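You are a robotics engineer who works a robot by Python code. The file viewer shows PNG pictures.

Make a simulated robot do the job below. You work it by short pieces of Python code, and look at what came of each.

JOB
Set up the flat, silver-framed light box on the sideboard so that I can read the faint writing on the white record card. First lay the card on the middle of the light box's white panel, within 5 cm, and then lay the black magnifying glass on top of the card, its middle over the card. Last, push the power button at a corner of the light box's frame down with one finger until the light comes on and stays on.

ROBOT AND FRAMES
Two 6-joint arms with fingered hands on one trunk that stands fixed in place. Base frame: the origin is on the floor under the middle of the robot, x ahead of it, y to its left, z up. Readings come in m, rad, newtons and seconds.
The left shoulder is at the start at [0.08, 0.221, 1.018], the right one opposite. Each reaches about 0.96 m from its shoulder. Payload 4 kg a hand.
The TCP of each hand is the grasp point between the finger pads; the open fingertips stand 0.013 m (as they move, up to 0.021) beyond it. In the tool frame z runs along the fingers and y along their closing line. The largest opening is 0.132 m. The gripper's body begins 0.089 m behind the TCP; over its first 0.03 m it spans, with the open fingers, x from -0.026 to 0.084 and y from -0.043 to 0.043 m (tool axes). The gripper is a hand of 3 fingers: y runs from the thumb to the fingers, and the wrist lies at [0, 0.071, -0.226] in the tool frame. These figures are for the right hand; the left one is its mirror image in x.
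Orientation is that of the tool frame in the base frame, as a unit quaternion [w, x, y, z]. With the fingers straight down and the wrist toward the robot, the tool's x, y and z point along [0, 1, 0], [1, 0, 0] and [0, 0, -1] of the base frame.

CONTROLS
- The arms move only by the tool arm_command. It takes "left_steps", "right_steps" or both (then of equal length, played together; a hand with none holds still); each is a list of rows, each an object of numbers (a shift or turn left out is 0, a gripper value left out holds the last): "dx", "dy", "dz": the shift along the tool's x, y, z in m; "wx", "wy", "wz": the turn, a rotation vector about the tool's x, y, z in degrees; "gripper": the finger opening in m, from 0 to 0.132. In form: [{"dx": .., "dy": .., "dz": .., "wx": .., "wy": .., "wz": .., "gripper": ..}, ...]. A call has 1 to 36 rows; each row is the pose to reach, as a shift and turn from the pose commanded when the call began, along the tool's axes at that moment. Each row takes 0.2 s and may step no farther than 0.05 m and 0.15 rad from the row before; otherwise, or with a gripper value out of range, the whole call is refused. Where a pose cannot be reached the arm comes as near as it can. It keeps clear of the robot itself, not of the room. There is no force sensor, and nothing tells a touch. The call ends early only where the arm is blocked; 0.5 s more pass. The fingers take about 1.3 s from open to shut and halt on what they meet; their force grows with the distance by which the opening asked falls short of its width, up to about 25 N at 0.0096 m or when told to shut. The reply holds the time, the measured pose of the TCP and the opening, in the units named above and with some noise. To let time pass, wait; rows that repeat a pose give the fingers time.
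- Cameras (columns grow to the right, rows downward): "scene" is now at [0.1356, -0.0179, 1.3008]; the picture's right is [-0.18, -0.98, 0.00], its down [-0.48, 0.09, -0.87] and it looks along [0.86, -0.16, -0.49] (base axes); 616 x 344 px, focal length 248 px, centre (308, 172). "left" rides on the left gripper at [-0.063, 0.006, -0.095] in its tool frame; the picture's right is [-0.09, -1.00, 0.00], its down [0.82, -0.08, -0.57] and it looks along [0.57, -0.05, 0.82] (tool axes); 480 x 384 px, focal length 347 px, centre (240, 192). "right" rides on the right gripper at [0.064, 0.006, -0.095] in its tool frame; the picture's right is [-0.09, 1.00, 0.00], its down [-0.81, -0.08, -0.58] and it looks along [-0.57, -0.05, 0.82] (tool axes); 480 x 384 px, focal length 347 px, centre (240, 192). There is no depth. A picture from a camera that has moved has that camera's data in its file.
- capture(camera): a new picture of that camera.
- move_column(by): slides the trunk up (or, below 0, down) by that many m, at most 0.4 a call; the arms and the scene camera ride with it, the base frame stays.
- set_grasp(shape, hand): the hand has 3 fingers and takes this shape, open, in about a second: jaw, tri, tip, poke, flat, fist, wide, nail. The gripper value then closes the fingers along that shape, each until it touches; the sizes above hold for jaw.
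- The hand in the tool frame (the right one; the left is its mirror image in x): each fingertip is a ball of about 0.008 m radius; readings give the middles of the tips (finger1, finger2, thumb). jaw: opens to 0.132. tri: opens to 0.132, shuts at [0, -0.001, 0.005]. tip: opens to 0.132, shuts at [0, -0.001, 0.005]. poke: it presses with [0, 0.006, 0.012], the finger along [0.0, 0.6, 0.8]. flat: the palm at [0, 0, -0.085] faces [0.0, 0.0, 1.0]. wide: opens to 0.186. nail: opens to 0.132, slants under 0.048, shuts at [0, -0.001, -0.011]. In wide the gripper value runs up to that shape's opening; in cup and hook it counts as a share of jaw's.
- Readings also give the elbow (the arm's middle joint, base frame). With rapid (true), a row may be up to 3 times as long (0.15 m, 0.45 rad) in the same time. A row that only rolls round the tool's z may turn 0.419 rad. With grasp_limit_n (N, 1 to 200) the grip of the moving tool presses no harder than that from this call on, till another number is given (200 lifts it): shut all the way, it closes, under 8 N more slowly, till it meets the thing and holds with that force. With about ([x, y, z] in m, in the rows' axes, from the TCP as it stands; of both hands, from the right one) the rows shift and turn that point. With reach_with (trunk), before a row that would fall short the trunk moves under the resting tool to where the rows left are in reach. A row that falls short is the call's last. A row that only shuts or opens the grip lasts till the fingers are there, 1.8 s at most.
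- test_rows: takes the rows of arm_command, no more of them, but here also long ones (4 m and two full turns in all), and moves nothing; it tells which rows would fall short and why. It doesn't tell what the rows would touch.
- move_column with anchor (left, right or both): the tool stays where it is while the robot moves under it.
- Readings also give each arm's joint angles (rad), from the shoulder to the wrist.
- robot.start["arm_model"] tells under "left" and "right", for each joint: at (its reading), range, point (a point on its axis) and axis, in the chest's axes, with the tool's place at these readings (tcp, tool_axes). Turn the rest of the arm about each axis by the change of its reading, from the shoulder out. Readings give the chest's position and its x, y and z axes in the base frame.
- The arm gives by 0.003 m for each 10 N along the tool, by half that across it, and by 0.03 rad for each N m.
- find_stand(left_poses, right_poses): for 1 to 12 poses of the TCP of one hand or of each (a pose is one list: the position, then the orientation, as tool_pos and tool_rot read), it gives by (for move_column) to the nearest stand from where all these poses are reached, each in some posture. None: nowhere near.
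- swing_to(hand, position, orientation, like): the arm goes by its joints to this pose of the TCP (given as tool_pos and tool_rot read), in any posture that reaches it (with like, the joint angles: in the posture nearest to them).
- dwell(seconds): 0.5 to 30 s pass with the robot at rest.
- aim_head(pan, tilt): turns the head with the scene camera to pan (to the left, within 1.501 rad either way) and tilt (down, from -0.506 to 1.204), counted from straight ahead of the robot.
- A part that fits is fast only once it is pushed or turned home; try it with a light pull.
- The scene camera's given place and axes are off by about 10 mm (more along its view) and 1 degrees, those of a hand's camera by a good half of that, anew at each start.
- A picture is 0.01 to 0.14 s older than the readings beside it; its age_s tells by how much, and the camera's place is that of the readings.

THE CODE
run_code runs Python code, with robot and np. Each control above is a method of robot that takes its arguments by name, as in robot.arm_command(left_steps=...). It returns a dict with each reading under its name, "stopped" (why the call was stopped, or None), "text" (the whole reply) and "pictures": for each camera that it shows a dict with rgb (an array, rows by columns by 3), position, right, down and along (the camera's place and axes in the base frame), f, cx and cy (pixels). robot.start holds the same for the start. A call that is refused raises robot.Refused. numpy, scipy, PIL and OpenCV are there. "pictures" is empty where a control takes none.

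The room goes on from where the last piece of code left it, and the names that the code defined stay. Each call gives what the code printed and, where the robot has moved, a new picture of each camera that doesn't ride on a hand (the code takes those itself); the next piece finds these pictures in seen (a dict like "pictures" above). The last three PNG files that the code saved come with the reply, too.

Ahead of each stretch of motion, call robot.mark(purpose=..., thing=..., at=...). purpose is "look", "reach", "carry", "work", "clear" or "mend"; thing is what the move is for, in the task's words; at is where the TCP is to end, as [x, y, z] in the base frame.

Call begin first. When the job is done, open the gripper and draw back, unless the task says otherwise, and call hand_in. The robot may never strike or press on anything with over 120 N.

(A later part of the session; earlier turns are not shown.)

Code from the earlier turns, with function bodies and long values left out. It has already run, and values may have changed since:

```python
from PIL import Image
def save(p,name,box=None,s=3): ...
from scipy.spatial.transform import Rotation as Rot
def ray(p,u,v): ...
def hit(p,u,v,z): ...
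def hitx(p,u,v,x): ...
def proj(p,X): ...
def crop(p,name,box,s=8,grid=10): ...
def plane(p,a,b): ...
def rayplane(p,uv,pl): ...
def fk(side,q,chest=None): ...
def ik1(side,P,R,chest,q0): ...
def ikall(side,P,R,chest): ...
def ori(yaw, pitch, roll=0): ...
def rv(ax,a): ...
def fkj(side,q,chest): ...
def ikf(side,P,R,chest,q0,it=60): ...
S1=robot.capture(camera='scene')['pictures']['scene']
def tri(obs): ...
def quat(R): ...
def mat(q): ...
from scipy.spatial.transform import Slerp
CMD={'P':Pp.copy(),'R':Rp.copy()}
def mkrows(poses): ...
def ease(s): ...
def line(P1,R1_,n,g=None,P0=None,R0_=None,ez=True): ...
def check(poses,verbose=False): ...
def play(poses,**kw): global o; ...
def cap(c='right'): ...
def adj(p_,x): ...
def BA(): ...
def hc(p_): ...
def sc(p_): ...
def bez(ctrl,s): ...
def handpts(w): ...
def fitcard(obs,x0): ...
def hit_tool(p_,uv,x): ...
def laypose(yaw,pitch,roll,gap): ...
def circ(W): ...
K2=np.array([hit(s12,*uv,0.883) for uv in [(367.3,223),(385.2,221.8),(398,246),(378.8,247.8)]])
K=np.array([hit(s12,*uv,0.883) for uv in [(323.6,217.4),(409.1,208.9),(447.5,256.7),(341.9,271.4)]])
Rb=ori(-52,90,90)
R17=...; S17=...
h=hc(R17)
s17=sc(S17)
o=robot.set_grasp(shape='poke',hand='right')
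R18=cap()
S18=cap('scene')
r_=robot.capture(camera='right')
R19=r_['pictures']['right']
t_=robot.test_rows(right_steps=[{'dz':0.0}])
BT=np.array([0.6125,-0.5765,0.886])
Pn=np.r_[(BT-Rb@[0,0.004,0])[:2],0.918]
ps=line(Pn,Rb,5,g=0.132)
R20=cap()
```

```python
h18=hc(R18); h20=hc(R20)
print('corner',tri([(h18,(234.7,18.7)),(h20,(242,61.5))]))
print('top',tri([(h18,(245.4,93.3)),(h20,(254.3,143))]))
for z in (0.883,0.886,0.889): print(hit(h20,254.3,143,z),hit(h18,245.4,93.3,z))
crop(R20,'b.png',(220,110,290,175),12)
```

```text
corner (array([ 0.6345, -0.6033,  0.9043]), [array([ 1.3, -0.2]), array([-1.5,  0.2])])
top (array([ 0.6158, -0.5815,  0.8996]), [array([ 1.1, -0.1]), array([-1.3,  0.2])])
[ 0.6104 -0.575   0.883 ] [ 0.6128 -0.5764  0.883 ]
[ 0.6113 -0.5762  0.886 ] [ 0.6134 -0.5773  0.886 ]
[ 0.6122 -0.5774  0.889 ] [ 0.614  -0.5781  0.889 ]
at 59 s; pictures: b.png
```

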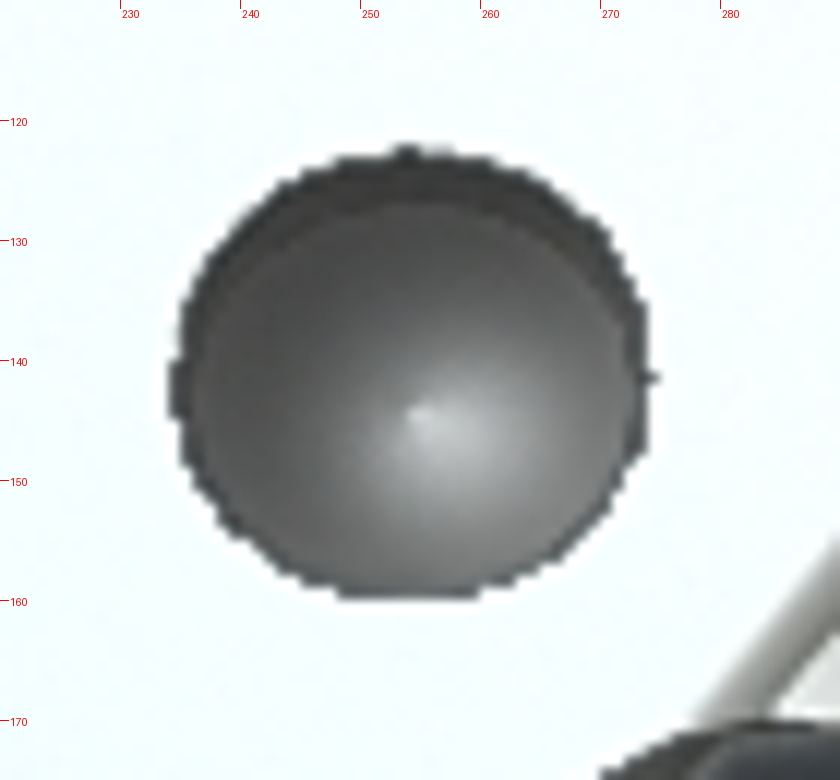

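```python
BT=np.array([0.611,-0.576,0.887])
tip=np.array([0.0003,0.026,-0.0141])
xy=(BT-Rb@tip)[:2]-[0,0.0007]
zc=BT[2]+0.008+tip[2]; print(xy,zc)
P0=CMD['P'].copy()
ps=[(np.r_[P0[:2]+(xy-P0[:2])*s,z],Rb,None) for s,z in [(0.25,0.914),(0.6,0.908),(0.88,0.901),(1,0.894),(1,0.888),(1,0.883),(1,0.879),(1,0.8755)]]
check(ps)
Sbefore=cap('scene')
robot.mark(purpose='work',thing='power button',at=ps[-1][0].tolist())
play(ps)
R21=cap(); crop(R21,'r.png',(0,0,480,384),3,20)
S21=cap('scene'); crop(S21,'a.png',(310,185,500,300),7)
print(Sbefore['rgb'][235:255,345:360].mean((0,1)),S21['rgb'][235:255,345:360].mean((0,1)))
```

```text
[ 0.6313 -0.5605] 0.8809
n 8 margin 0.25 err 0.0 step 0.009 0.0
stopped None t 61.4 pos [0.6328, -0.5594, 0.8766] err [0.0015 0.0011 0.0011] rot err [0.15 0.05 0.05] w 0.0002
tips [[0.0118, 0.0142, -0.022], [-0.0125, 0.0143, -0.0218], [0.0, 0.0255, -0.0152]] q [0.66, 0.773, 0.0, 1.138, -2.463, 1.676, -1.164]
[241.2767 233.7733 225.71  ] [254.79   251.77   248.5667]
at 61 s; pictures: scene, r.png, a.png
```

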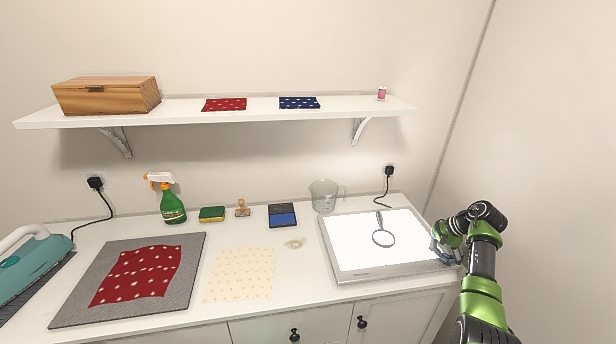

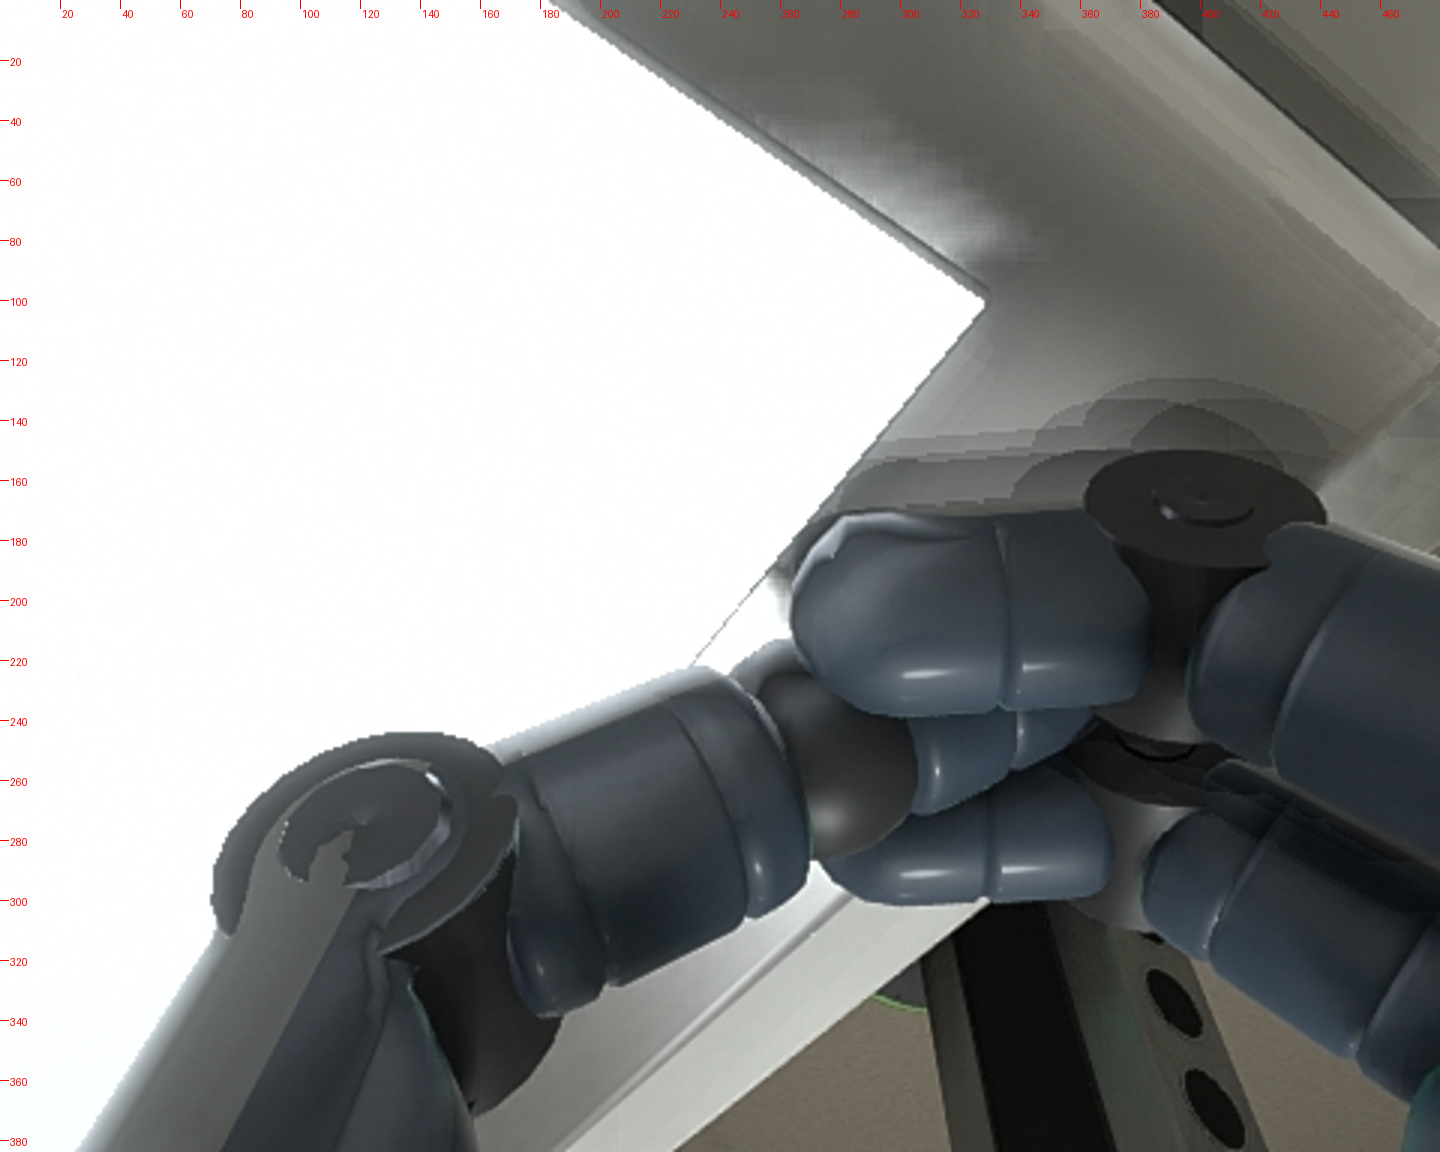

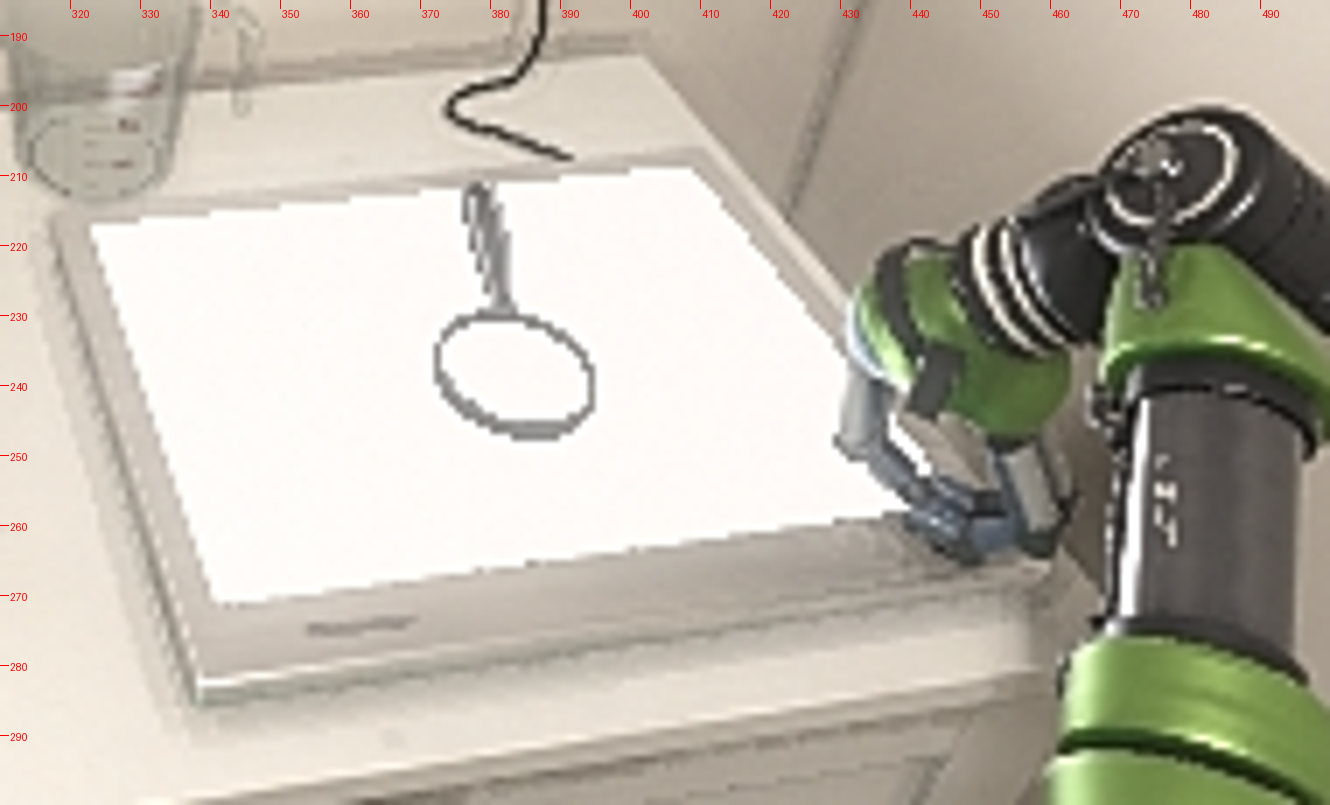

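```python
P0=CMD['P'].copy()
ps=[(P0+d,Rb,None) for d in np.array([(0,0,0.004),(0,0,0.012),(-0.002,0,0.024),(-0.006,0,0.037),(-0.011,0,0.047)])]
check(ps)
robot.mark(purpose='clear',thing='power button',at=[0.50,-0.53,0.99])
play(ps)
R22=cap(); crop(R22,'r.png',(0,0,480,384),2,20)
S22=cap('scene'); print(S22['rgb'][235:255,345:360].mean((0,1)))
```

```text
n 5 margin 0.23 err 0.0 step 0.014 0
stopped None t 62.9 pos [0.6212, -0.56, 0.922] err [ 0.0009  0.0005 -0.0005] rot err [-0.05 -0.1  -0.21] w 0.0002
tips [[0.0118, 0.0142, -0.022], [-0.0125, 0.0143, -0.0218], [0.0, 0.0255, -0.0152]] q [0.67, 0.789, 0.0, 1.251, -2.447, 1.778, -1.091]
[254.7867 251.6867 248.6333]
at 63 s; pictures: scene, r.png
```

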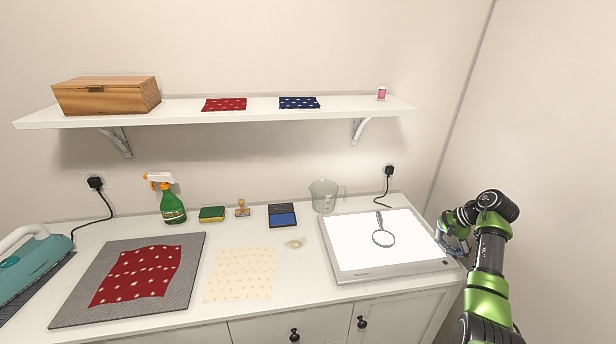

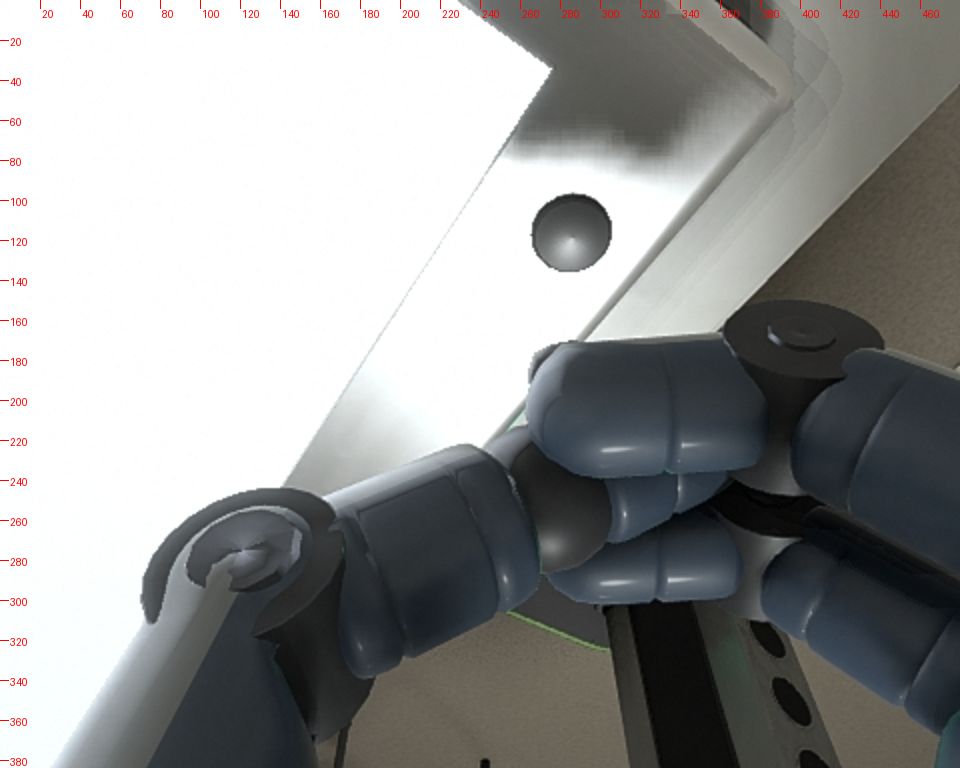

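```python
Pf=np.array([0.47,-0.53,0.98]); Rf=ori(-65,85,90)
P0=CMD['P'].copy(); sl=Slerp([0,1],Rot.from_matrix([Rb,Rf])); n=8
ps=[(bez([P0,P0+[-0.03,0,0.05],Pf],ease(i/n)),sl(min(1,ease(i/n))).as_matrix(),None) for i in range(1,n+1)]
check(ps)
t_=robot.test_rows(right_steps=mkrows(ps))['text']; print(t_)
if 'every row is in reach' in t_:
    robot.mark(purpose='clear',thing='light box',at=Pf.tolist())
    play(ps)
    o=robot.set_grasp(shape='jaw',hand='right'); print(o['right_width'],o['right_fingertips'])
    SF=cap('scene'); sf=sc(SF); print(SF['rgb'][235:255,345:360].mean((0,1)))
    crop(SF,'a.png',(310,185,480,300),8)
    both=np.concatenate([S1['rgb'][160:344,0:360],SF['rgb'][160:344,0:360]],0)
    Image.fromarray(both).resize((1080,1104),Image.LANCZOS).save('b.png')
    lens=hit(s17,383.6,238.5,0.889); end=hit(s17,378.2,211,0.892)
    u=(end-lens)/np.linalg.norm(end-lens); mid=(lens-u*0.042+end)/2
    print('card - panel',(K2.mean(0)-K.mean(0))[:2],'lens - card',(lens-K2.mean(0))[:2],'middle - card',(mid-K2.mean(0))[:2])
```

```text
n 8 margin -0.01 err 0.0 step 0.03 0.04
every row is in reach
right fingertips at the last pose, as now bent (base frame): [[0.462, -0.545, 1.003], [0.452, -0.523, 1.001], [0.446, -0.54, 0.995]]
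stopped None t 65.1 pos [0.4719, -0.5284, 0.978] err [ 0.0019  0.0016 -0.002 ] rot err [ 0.3  -0.49 -0.13] w 0.0002
tips [[0.0118, 0.0142, -0.022], [-0.0125, 0.0143, -0.0218], [0.0, 0.0255, -0.0152]] q [0.796, 0.494, 0.0, 1.995, -2.431, 2.014, -0.789]
0.1312 [[0.0113, 0.0721, 0.0065], [-0.0125, 0.0697, 0.0075], [0.0005, -0.0706, 0.0069]]
[254.8133 251.6967 248.5967]
card - panel [ 0.0062 -0.0094] lens - card [-0.0294  0.0067] middle - card [ 0.025  -0.0096]
at 66 s; pictures: scene, a.png, b.png
```

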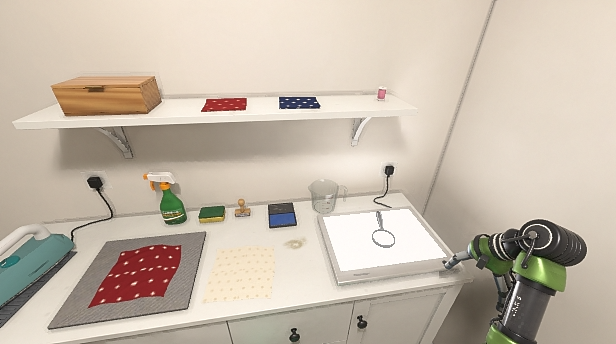

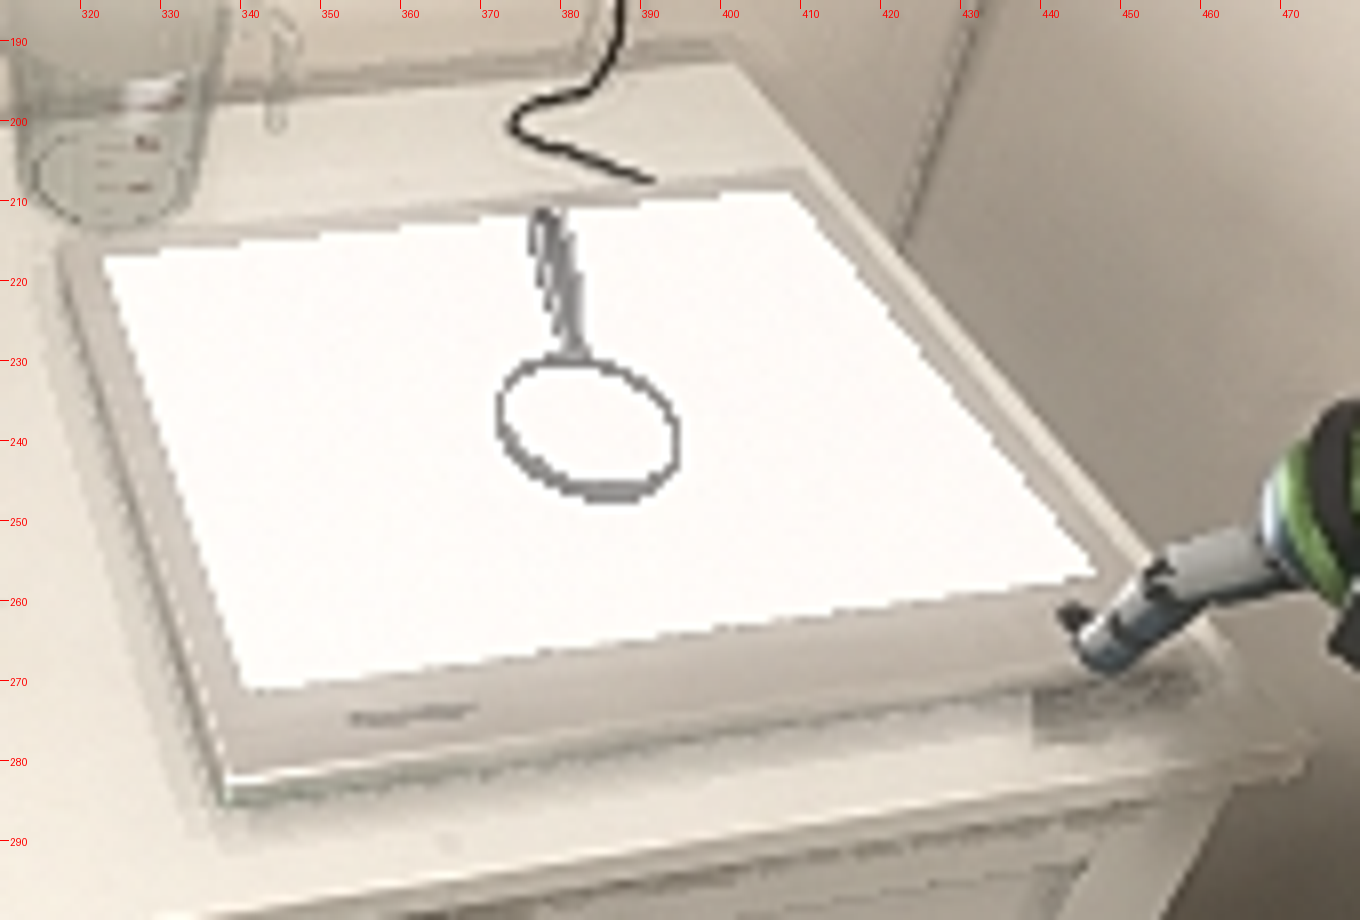

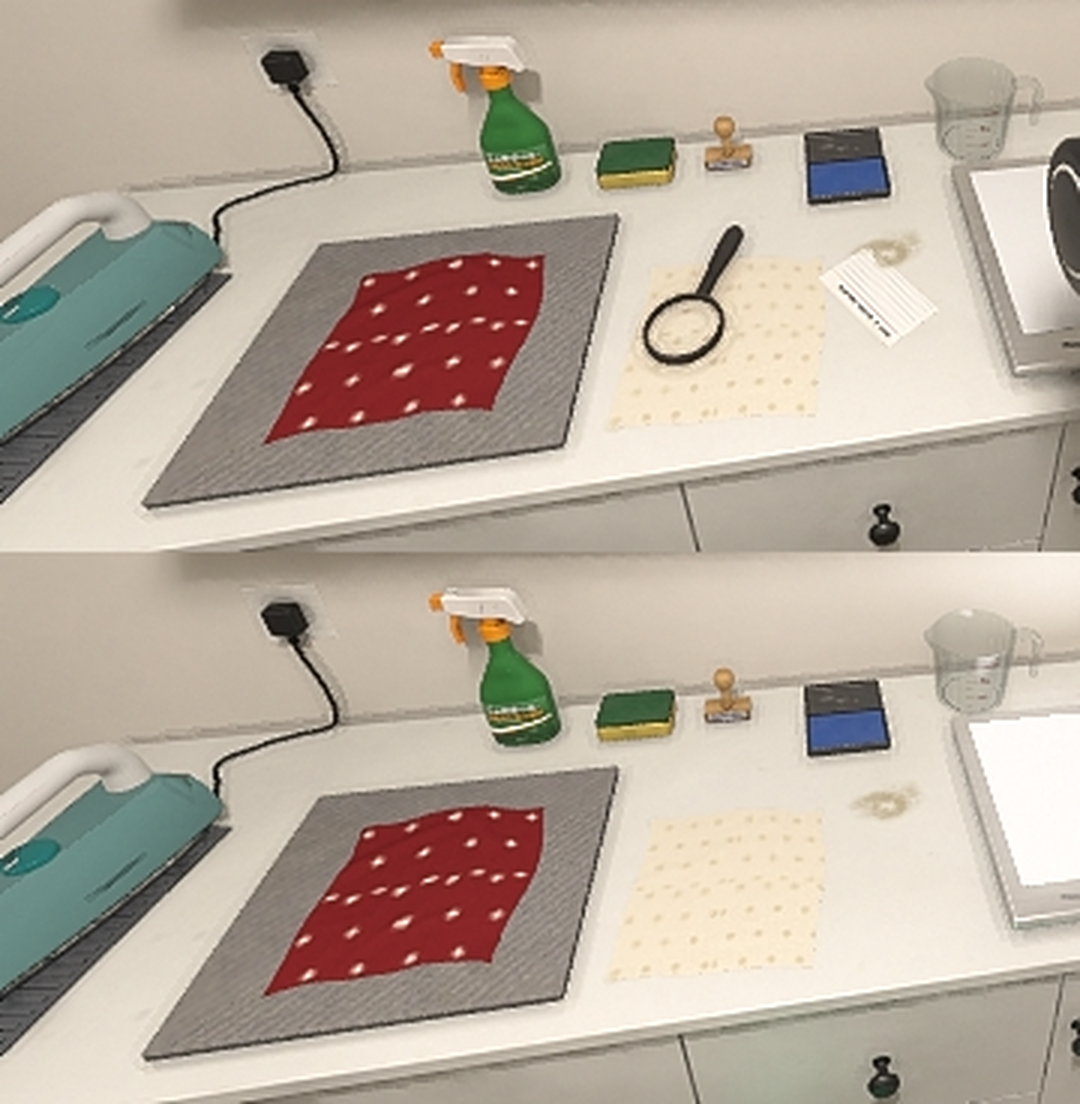

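Request:
hand_in()

```text
Handed in.
```

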